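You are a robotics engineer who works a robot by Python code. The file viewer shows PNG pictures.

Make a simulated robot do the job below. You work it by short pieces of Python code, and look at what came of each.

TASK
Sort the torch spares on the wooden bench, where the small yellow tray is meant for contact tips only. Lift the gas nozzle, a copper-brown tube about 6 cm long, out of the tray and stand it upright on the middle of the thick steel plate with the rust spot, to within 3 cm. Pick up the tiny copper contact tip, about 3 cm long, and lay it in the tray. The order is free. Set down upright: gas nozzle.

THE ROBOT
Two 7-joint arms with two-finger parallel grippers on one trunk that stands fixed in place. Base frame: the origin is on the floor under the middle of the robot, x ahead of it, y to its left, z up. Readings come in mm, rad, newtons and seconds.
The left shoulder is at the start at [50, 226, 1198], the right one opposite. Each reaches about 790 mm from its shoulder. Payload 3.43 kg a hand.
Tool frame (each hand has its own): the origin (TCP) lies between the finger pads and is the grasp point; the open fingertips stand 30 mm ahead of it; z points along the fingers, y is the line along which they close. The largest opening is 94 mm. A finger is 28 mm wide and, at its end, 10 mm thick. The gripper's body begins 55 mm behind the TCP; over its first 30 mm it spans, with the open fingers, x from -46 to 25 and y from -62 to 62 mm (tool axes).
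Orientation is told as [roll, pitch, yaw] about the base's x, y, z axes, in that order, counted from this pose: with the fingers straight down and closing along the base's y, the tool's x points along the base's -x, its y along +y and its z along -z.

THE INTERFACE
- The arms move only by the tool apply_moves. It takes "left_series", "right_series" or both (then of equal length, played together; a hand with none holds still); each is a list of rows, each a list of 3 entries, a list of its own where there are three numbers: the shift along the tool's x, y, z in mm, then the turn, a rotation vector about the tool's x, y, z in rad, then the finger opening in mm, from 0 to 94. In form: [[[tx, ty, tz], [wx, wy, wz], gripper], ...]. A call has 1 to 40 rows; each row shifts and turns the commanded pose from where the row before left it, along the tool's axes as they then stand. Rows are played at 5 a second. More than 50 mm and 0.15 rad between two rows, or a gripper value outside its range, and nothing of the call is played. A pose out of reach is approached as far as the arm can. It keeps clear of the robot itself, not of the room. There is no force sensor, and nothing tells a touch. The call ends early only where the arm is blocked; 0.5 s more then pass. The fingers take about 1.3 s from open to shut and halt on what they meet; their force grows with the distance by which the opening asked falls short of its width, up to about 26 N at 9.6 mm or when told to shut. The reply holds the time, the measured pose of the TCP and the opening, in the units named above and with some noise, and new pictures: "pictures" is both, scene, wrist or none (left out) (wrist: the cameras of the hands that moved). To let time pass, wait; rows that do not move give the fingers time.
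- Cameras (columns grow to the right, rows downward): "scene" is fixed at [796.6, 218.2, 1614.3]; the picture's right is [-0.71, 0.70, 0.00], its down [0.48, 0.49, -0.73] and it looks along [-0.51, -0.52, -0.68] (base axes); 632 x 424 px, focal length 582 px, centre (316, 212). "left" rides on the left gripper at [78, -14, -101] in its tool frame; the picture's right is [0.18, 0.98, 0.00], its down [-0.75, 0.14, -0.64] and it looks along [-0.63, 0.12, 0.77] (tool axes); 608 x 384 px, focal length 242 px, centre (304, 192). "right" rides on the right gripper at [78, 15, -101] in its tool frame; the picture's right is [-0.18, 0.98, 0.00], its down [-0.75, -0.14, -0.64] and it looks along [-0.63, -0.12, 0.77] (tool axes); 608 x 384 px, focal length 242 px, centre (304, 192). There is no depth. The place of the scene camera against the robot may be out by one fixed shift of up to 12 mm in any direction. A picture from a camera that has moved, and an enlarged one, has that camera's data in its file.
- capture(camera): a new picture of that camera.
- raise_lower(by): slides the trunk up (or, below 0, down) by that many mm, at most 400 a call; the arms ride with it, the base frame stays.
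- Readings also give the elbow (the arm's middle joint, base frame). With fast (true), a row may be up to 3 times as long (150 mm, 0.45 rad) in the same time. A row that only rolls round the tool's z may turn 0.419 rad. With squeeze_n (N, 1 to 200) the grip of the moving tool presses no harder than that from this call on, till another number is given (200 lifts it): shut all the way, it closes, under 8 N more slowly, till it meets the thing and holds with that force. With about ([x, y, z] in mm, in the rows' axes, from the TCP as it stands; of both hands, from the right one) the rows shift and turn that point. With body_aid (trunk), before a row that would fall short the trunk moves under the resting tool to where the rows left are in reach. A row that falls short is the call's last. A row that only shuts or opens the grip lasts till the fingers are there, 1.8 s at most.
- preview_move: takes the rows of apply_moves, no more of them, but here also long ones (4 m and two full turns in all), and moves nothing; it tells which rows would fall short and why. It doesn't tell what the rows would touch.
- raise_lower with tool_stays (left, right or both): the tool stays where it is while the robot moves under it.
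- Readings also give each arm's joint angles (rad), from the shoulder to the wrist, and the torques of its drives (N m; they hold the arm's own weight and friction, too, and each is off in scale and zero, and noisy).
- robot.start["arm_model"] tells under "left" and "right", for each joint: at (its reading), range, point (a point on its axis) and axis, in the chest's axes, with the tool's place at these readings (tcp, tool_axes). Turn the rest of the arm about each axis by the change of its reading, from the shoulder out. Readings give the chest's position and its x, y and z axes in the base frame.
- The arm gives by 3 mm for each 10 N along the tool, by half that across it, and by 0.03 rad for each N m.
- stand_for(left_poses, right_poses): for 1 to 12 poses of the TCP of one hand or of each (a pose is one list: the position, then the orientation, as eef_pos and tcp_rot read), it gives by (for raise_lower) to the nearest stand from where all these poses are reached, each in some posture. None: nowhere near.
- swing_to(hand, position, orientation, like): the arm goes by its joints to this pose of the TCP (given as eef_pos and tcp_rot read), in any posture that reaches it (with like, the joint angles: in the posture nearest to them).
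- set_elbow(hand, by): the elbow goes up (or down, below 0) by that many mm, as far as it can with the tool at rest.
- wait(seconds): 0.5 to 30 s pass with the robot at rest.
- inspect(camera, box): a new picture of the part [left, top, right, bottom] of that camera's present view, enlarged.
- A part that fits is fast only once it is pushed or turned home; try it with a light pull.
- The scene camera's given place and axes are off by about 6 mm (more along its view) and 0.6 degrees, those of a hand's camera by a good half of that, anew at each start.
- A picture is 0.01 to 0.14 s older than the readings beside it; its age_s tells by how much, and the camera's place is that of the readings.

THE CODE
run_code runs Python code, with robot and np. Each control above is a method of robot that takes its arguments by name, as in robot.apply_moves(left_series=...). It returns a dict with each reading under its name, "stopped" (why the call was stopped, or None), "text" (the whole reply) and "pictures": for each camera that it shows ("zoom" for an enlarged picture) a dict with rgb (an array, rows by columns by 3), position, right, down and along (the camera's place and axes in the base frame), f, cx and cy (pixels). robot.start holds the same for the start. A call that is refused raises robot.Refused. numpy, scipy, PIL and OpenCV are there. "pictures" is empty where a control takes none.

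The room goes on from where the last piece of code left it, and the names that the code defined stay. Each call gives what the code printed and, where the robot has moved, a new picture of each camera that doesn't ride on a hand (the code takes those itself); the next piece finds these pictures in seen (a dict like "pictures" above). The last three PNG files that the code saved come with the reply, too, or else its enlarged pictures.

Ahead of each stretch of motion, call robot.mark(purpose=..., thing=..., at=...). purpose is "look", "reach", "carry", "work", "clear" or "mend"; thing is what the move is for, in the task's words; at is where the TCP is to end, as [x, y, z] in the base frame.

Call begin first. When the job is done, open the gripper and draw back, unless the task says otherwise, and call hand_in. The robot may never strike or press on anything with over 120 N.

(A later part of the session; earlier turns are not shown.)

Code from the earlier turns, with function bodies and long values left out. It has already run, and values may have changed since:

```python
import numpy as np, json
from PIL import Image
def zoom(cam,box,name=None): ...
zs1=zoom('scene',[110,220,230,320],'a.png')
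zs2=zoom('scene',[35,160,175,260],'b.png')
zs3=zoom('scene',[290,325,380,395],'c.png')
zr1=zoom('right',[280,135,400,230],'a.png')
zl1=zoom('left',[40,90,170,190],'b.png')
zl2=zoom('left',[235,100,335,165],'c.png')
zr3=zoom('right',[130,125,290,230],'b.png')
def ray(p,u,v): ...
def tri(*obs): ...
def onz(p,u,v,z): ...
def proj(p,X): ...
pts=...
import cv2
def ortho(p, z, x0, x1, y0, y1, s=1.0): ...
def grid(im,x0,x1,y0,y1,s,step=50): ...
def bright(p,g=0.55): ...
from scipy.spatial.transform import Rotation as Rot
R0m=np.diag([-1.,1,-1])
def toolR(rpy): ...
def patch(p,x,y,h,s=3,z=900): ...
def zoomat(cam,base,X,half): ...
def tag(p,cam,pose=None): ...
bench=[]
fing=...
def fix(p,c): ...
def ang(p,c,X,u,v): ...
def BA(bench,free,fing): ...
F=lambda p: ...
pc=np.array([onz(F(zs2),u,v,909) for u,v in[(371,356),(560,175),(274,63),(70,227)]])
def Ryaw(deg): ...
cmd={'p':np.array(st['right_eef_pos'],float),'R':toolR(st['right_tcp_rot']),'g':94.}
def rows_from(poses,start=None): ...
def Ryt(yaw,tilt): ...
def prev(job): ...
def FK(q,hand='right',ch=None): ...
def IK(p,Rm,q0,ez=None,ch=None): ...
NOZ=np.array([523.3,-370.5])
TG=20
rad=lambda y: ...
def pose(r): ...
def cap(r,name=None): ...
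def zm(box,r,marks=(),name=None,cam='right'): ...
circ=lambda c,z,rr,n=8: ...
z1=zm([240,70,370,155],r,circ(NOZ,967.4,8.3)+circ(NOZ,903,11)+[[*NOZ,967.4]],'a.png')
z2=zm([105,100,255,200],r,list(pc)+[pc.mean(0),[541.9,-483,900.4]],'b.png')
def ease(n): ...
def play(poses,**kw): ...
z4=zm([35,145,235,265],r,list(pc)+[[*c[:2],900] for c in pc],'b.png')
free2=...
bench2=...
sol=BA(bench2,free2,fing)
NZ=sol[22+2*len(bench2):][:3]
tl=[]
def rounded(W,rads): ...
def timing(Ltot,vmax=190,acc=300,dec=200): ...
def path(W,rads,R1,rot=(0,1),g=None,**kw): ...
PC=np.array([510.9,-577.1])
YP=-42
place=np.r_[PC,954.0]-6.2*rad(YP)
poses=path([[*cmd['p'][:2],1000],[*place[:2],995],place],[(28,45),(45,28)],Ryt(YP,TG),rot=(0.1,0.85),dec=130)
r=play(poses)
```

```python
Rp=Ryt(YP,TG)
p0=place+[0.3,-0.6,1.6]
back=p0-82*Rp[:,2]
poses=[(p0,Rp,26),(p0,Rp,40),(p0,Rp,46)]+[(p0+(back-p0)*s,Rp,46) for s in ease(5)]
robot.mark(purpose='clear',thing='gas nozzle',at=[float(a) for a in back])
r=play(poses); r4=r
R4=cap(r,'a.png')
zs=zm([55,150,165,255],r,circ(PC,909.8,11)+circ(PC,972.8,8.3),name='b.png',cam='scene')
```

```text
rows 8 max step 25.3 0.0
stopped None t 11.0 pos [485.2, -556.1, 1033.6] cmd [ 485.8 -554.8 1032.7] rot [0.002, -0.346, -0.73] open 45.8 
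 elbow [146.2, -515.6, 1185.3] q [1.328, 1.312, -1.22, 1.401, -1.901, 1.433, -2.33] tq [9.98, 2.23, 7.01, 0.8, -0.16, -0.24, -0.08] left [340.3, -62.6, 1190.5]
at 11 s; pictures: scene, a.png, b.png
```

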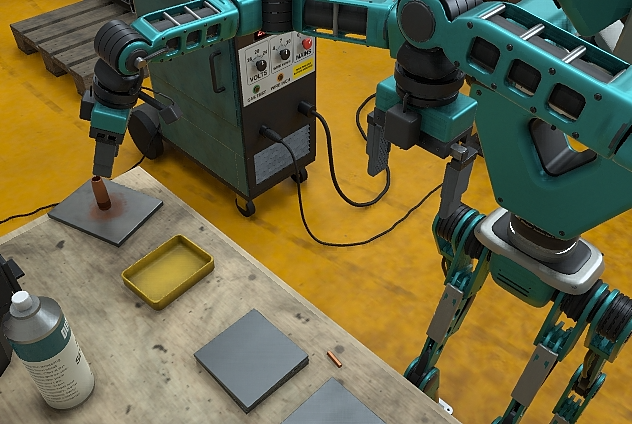

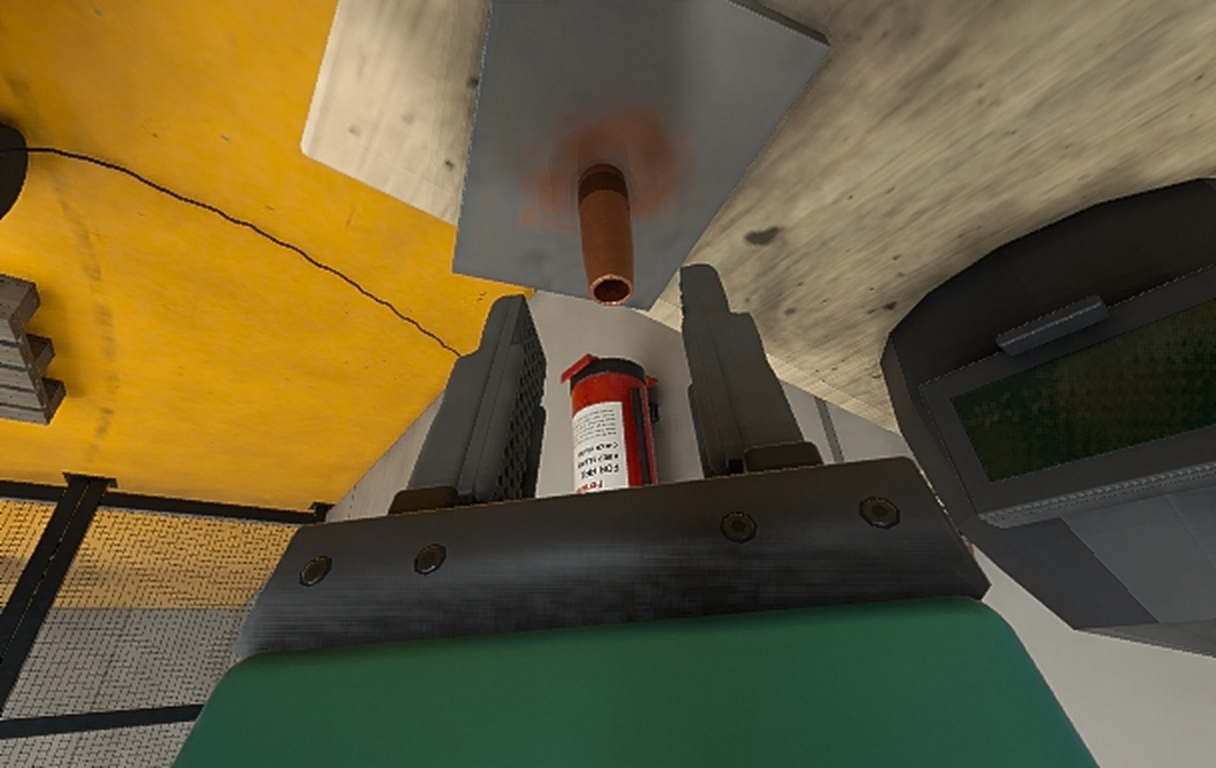

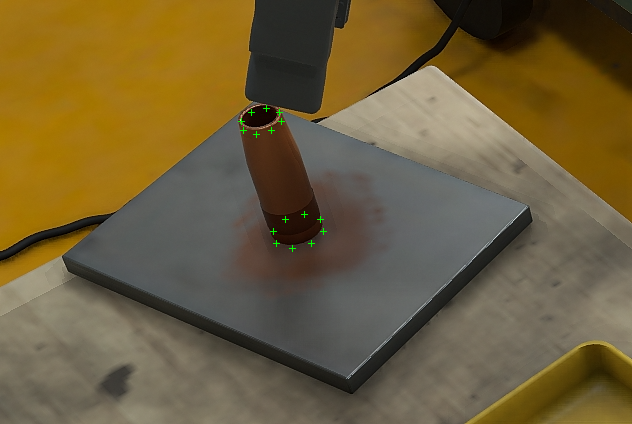

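```python
TIP=np.array([447.8,-79.1]); YT=-97.8
hv=np.r_[TIP,965]
poses=path([[*TIP,1003],hv],[(70,28)],Ryt(YT,0),rot=(0.03,0.85),g=lambda a,L:46-16*min(1,a/(0.5*L)),vmax=215)
q=np.array(r['right_joint angles']); ch=np.array(r['chest position'])
Lp=np.array(r['left_eef_pos'])
LP=[Lp+[a,b,c] for a in(-14,14) for b in(-62,-47,47,62) for c in(-30,0,30,55)]+[Lp+[a,b,c] for a in(-25,25) for b in(-62,62) for c in(55,85,110)]+[Lp+[46,b,c] for b in(-22,22) for c in(55,100)]+[Lp+[-78+a,-14+b,101+c] for a in(-20,20) for b in(-20,20) for c in(-20,20)]
def segd(p,a,b):
    t=np.clip((p-a)@(b-a)/((b-a)@(b-a)),0,1);return np.linalg.norm(p-a-t*(b-a))
for p,Q,g in poses+[(np.r_[TIP,932],Ryt(YT,0),30)]:
    q,e,el=IK(p,Q,q,1170,ch); t,_,P=FK(q,ch=ch)
    print(p.round(),np.degrees(Rot.from_matrix(Q@R0m).as_euler('xyz')).round(),round(g),q.round(2),round(min(min(segd(a,P[3],P[5]),segd(a,P[5],t)) for a in LP)))
print(robot.preview_move(right_series=rows_from(poses+[(np.r_[TIP,932],Ryt(YT,0),30)]))['text'])
zs=zm([80,10,220,130],r,name='b.png',cam='scene')
```

```text
[ 485. -549. 1032.] [  0. -20. -42.] 46 [ 1.15  1.3  -1.    1.43 -1.96  1.48 -2.32] 384
[ 484. -533. 1031.] [  0. -20. -42.] 45 [ 1.16  1.3  -1.01  1.49 -1.96  1.5  -2.26] 371
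[ 482. -506. 1030.] [  0. -19. -45.] 43 [ 1.18  1.28 -1.05  1.56 -1.96  1.54 -2.14] 348
[ 479. -469. 1027.] [  0. -17. -49.] 40 [ 1.23  1.25 -1.11  1.63 -1.96  1.6  -1.96] 313
[ 476. -428. 1025.] [  0. -15. -55.] 38 [ 1.28  1.19 -1.17  1.69 -1.93  1.66 -1.75] 277
[ 472. -388. 1022.] [  0. -13. -61.] 35 [ 1.32  1.13 -1.23  1.73 -1.89  1.72 -1.53] 244
[ 469. -347. 1020.] [  0. -11. -68.] 33 [ 1.35  1.05 -1.27  1.75 -1.84  1.75 -1.31] 214
[ 466. -306. 1017.] [ -0.  -8. -75.] 30 [ 1.38  0.98 -1.3   1.76 -1.78  1.76 -1.09] 186
[ 463. -266. 1015.] [  0.  -6. -81.] 30 [ 1.4   0.91 -1.33  1.77 -1.73  1.76 -0.88] 160
[ 459. -225. 1012.] [  0.  -4. -88.] 30 [ 1.41  0.83 -1.36  1.78 -1.7   1.73 -0.69] 136
[ 456. -184. 1010.] [  0.  -2. -93.] 30 [ 1.43  0.75 -1.39  1.78 -1.67  1.7  -0.51] 115
[ 453. -145. 1007.] [  0.  -0. -97.] 30 [ 1.44  0.66 -1.41  1.77 -1.66  1.68 -0.36] 95
[ 451. -113. 1003.] [  0.   0. -98.] 30 [ 1.45  0.58 -1.44  1.75 -1.66  1.65 -0.27] 80
[449. -90. 993.] [  0.   0. -98.] 30 [ 1.45  0.51 -1.48  1.72 -1.67  1.62 -0.23] 72
[448. -80. 979.] [  0.   0. -98.] 30 [ 1.46  0.48 -1.53  1.7  -1.67  1.58 -0.22] 68
[448. -79. 969.] [  0.   0. -98.] 30 [ 1.46  0.48 -1.57  1.7  -1.67  1.54 -0.21] 67
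[448. -79. 965.] [  0.   0. -98.] 30 [ 1.46  0.48 -1.58  1.7  -1.67  1.53 -0.21] 67
[448. -79. 932.] [  0.   0. -98.] 30 [ 1.47  0.47 -1.69  1.68 -1.68  1.41 -0.21] 71
every row is in reach
at 11 s; pictures: scene, b.png
```

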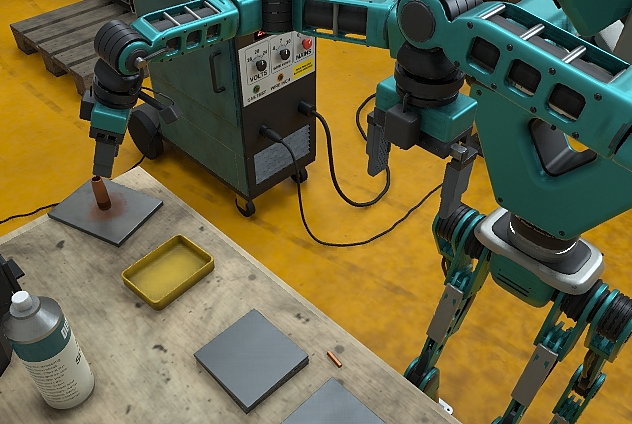

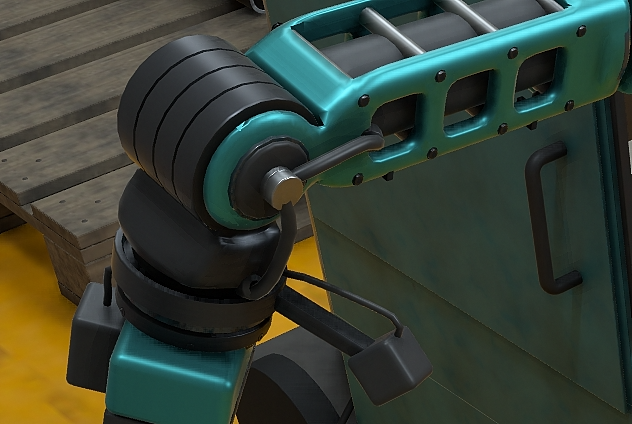

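```python
robot.mark(purpose='reach',thing='contact tip',at=[float(TIP[0]),float(TIP[1]),931.])
r=play(poses); r5=r
R5=cap(r,'a.png')
d=np.array([0.137,0.99,0])
z7=zm([250,85,360,175],r,[np.r_[TIP,904.2]+d*k for k in(-14,0,14)],'b.png')
zs=zm([280,290,390,395],r,[np.r_[TIP,904.2]+d*k for k in(-14,0,14)],name='c.png',cam='scene')
```

```text
rows 17 max step 40.8 0.128
stopped None t 14.7 pos [448.4, -80.3, 965.4] cmd [447.8 -79.1 965. ] rot [0.004, 0.001, -1.705] open 30.3 
 elbow [322.7, -344.8, 1124.8] q [1.3, 0.466, -1.358, 1.698, -1.803, 1.686, -0.244] tq [13.5, 0.12, 6.86, 1.43, -0.05, -0.14, -0.05] left [340.4, -62.6, 1190.5]
at 15 s; pictures: scene, a.png, b.png, c.png
```

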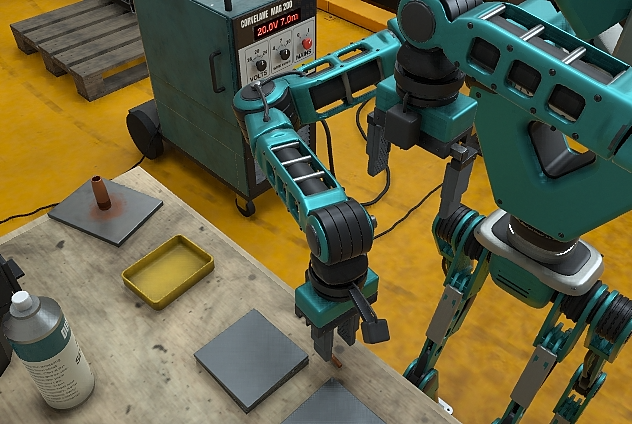

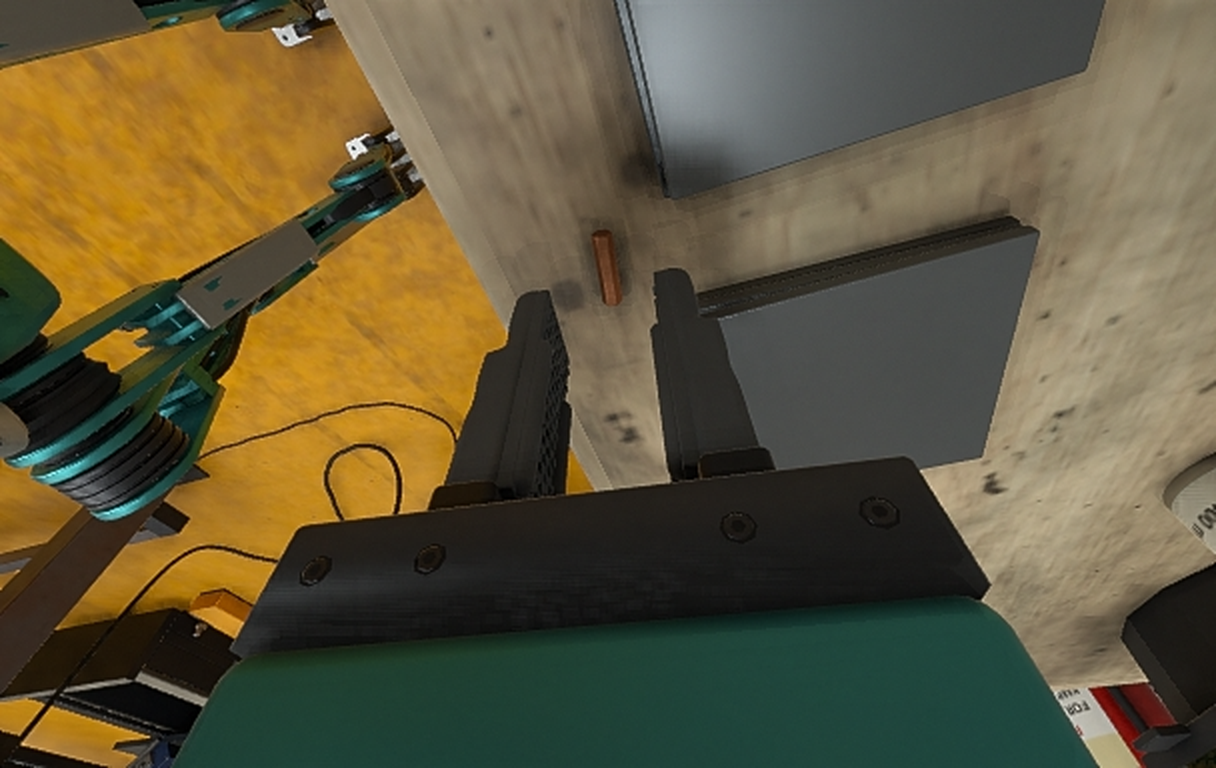

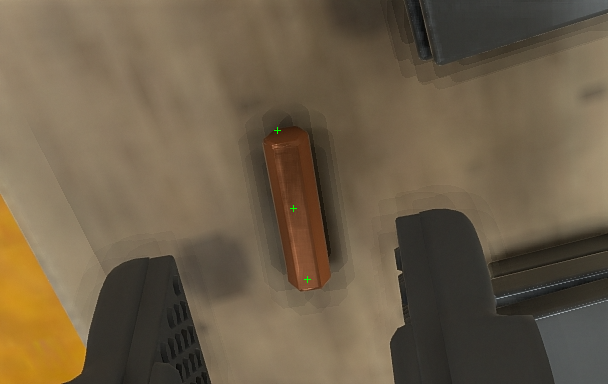

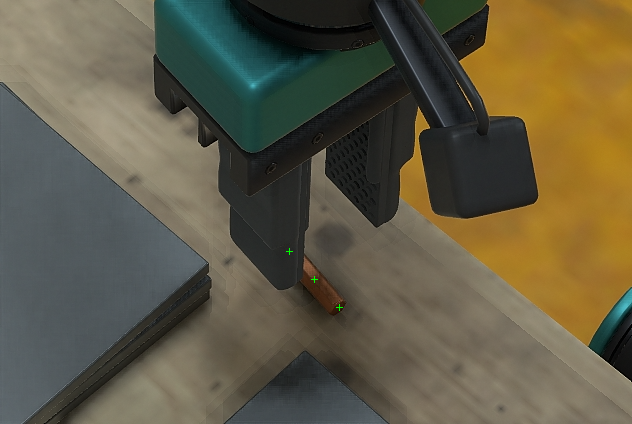

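```python
T,Rm=pose(r)
print('fingertip tri',tri((F(z7),173,256),(F(zs),378,227)),'nominal',(T+Rm@[13.6,-15.6,30]).round(1))
print('big spot tri',tri((F(z7),217,266),(F(zs3),343,147),(F(zl2),274,103)),tri((F(z7),217,266),(F(zs),333,237)))
print('stack corner',tri((F(z7),443,62),(F(zs3),300,314),(F(zl2),354,298)))
print('tip',tri((F(z7),297,208),(F(zs3),313,208),(F(zl2),293,174)))
B=(425,475,-105,-55)
Image.fromarray(np.hstack([grid(ortho(F(p),904.2,*B,8),*B,8,10) for p in(zs3,zl2,z7)])).save('b.png')
```

```text
fingertip tri (array([436.5, -61.9, 942.6]), [0.2, 0.2]) nominal [434.9 -64.7 935.4]
big spot tri (array([429.6, -87.2, 900.1]), [0.8, 0.6, 0.2]) (array([431.7, -85. , 905.8]), [0.4, 0.4])
stack corner (array([476.7, -56.9, 918.4]), [0.8, 0.4, 0.5])
tip (array([448. , -79.3, 903.7]), [0.4, 0.3, 0.2])
at 15 s; pictures: b.png
```

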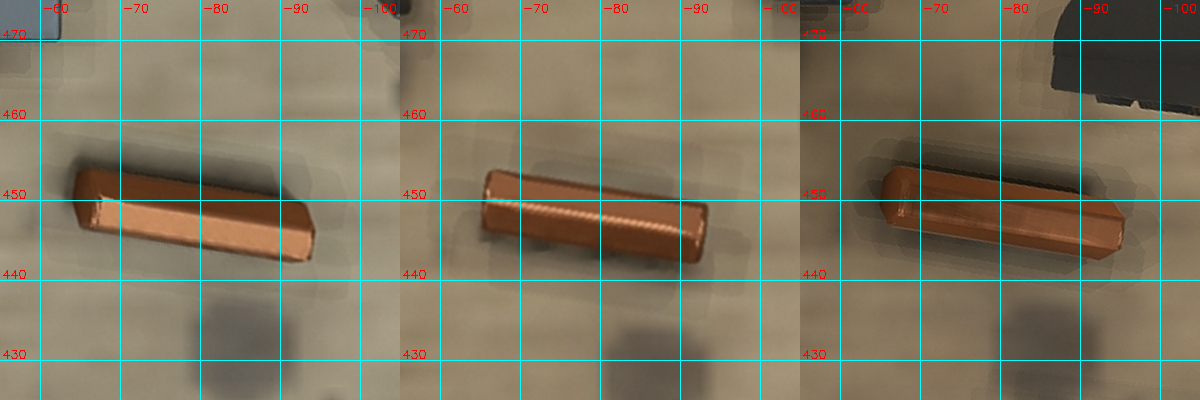

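```python
YT=-98.7
gt=np.array([447.6,-78.6,930.6]); p0=cmd['p'].copy()
poses=[(p0+(gt-p0)*s,Ryt(-97.8-0.9*s,0),g) for s,g in zip([0.2,0.55,0.82,0.96,1.0],[27,24,24,24,24])]+[(gt,Ryt(YT,0),0)]
robot.mark(purpose='reach',thing='contact tip',at=[float(a) for a in gt])
r=play(poses,squeeze_n=14); r6=r
z8=zm([250,105,360,195],r,name='a.png')
zs=zm([290,315,380,395],r,name='b.png',cam='scene')
```

```text
rows 6 max step 12.0 0.005
stopped None t 17.0 pos [446.2, -78.9, 930.0] cmd [447.6 -78.6 930.6] rot [0.001, -0.001, -1.724] open 7.1 
 elbow [319.1, -345.5, 1109.5] q [1.244, 0.463, -1.395, 1.672, -1.857, 1.625, -0.241] tq [12.18, -0.85, 5.78, 1.24, -0.08, -0.18, -0.07] left [340.2, -62.6, 1190.5]
at 17 s; pictures: scene, a.png, b.png
```

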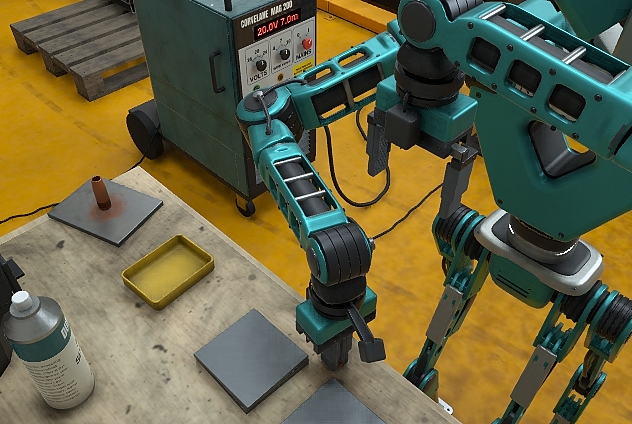

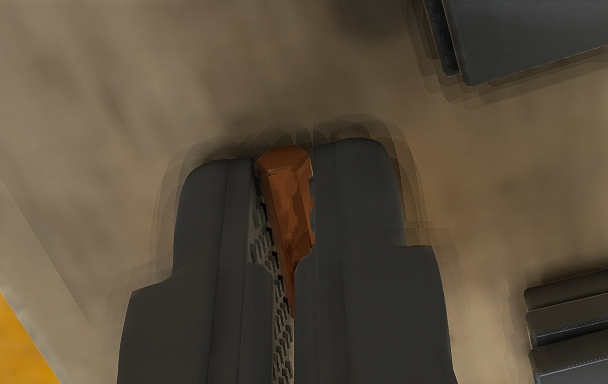

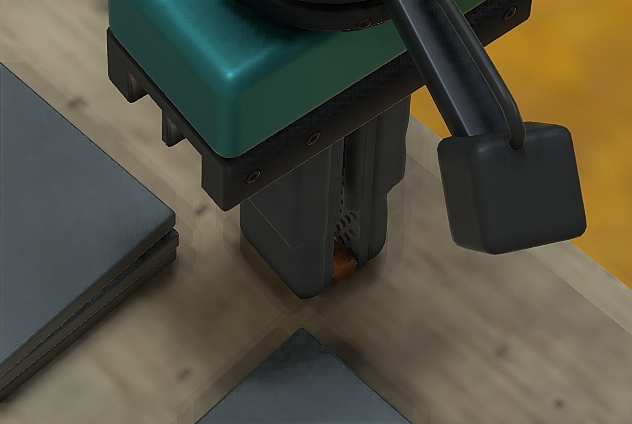

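```python
TC=np.array([519.5,-369.5]); pt=np.r_[TC,934.8]
poses=path([[447.0,-78.8,990],[*TC,990],pt],[(30,45),(45,30)],Ryt(YT,0),dec=150,acc=250)
for p,Q,g in poses: print(p.round(1),g)
print(robot.preview_move(right_series=rows_from(poses))['text'])
robot.mark(purpose='carry',thing='contact tip',at=[float(a) for a in pt])
r=play(poses); r7=r
R7=cap(r,'c.png')
z9=zm([250,105,360,195],r,name='a.png')
zs=zm([110,220,230,320],r,name='b.png',cam='scene')
```

```text
[447.6 -78.6 935.1] 0
[447.4 -78.7 948.8] 0
[447.7 -80.6 971.2] 0
[ 453.5 -105.   988.5] 0
[ 462.3 -140.   990. ] 0
[ 471.  -175.2  990. ] 0
[ 479.8 -210.3  990. ] 0
[ 488.6 -245.5  990. ] 0
[ 497.3 -280.6  990. ] 0
[ 505.8 -314.6  990. ] 0
[ 513.  -343.6  988.4] 0
[ 518.2 -364.2  977.2] 0
[ 519.5 -369.5  959.3] 0
[ 519.5 -369.5  945.7] 0
[ 519.5 -369.5  937.5] 0
[ 519.5 -369.5  934.8] 0
every row is in reach
rows 16 max step 36.2 0.0
stopped None t 20.6 pos [519.5, -369.1, 934.4] cmd [ 519.5 -369.5  934.8] rot [0.001, -0.001, -1.724] open 7.1 
 elbow [238.5, -458.7, 1138.1] q [1.241, 0.929, -1.286, 1.321, -1.765, 1.538, -1.051] tq [13.2, 1.54, 6.41, 0.46, 0.02, -0.06, -0.16] left [340.3, -62.5, 1190.6]
at 21 s; pictures: scene, c.png, a.png, b.png
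```

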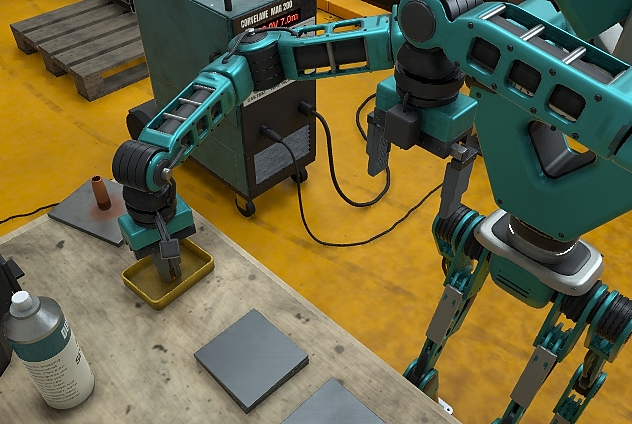

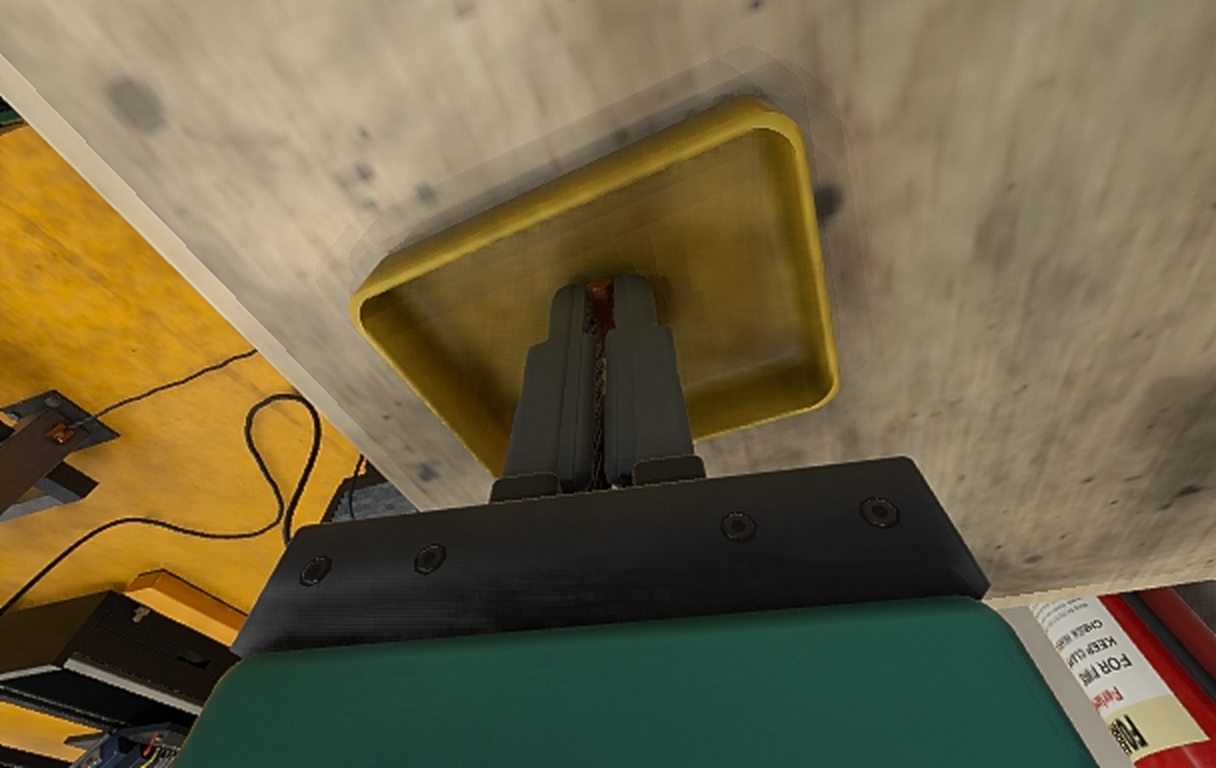

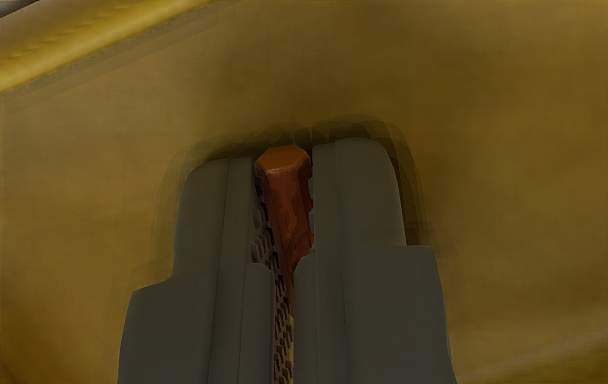

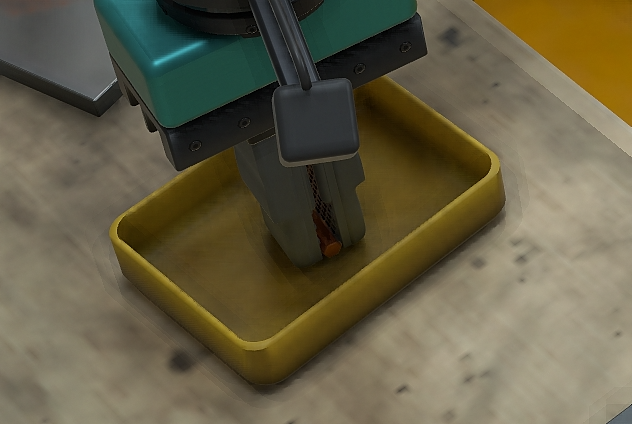

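```python
Q=cmd['R']; end=np.array([475,-365,1065.])
poses=[(pt,Q,14),(pt,Q,26),(pt,Q,28)]+path([[*TC,1020],end],[(35,35)],Q,g=lambda a,L:28+66*np.clip((a-30)/(L-40),0,1))
print(robot.preview_move(right_series=rows_from(poses))['text'])
robot.mark(purpose='clear',thing='contact tip',at=[float(a) for a in end])
r=play(poses); r8=r
R8=cap(r,'c.png')
za=zm([110,220,230,320],r,name='a.png',cam='scene')
zb=zm([35,160,175,260],r,name='b.png',cam='scene')
```

```text
every row is in reach
rows 11 max step 33.4 0.0
stopped None t 23.7 pos [474.9, -364.5, 1064.2] cmd [ 475. -365. 1065.] rot [0.001, 0.003, -1.724] open 93.6 
 elbow [212.0, -481.6, 1178.9] q [1.428, 1.059, -1.185, 1.573, -1.639, 1.829, -0.927] tq [11.1, 1.06, 6.66, 0.53, 0.08, -0.14, -0.06] left [340.4, -62.5, 1190.5]
at 24 s; pictures: scene, c.png, a.png, b.png
```

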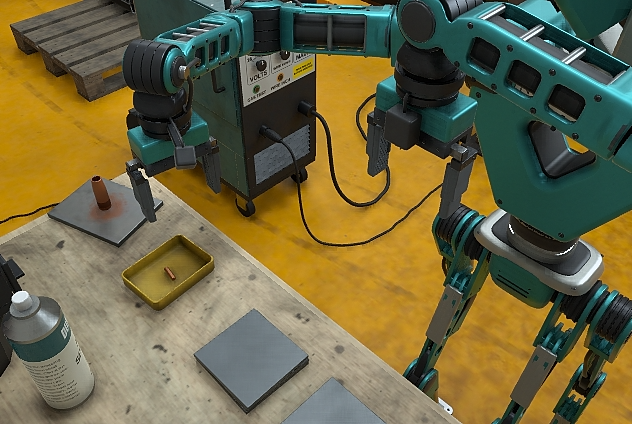

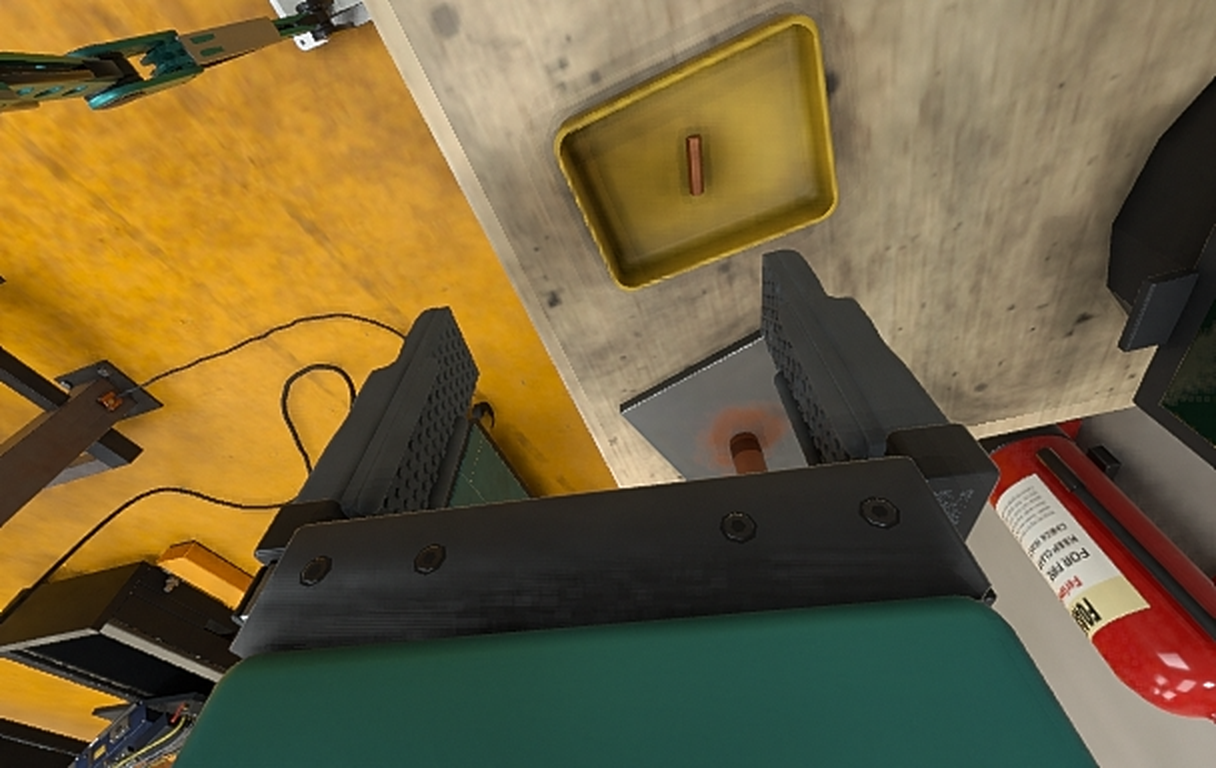

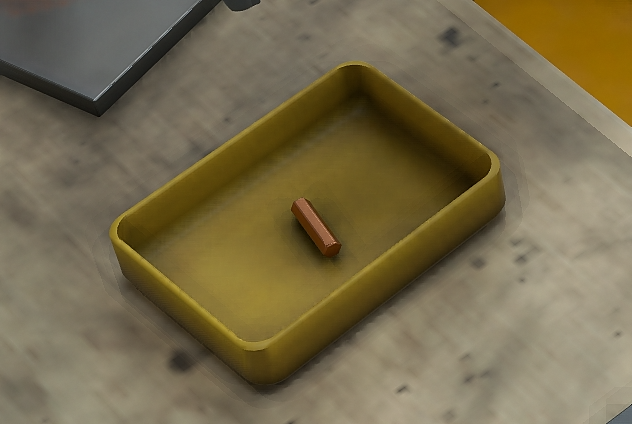

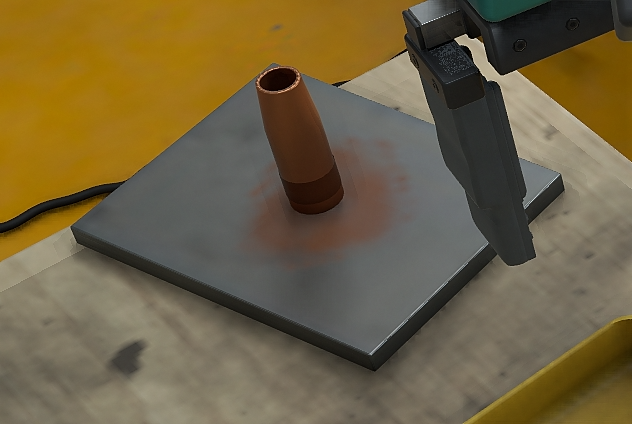

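```python
cs=np.array([onz(F(zb),u,v,910) for u,v in[(371,356),(560,175),(274,63),(70,227)]]).mean(0)
top=onz(F(zb),278.5,79,973); foot=onz(F(zb),316,195,910)
print(cs,top,foot,np.linalg.norm(top[:2]-cs[:2]).round(1),np.linalg.norm(foot[:2]-cs[:2]).round(1))
```

```text
[ 511.025 -576.875  910.   ] [ 509.5 -580.7  973. ] [ 510.  -580.7  910. ] 4.1 4.0
at 24 s; pictures: none, as the robot has not moved
```

Request:
hand_in()

```text
Handed in.
```

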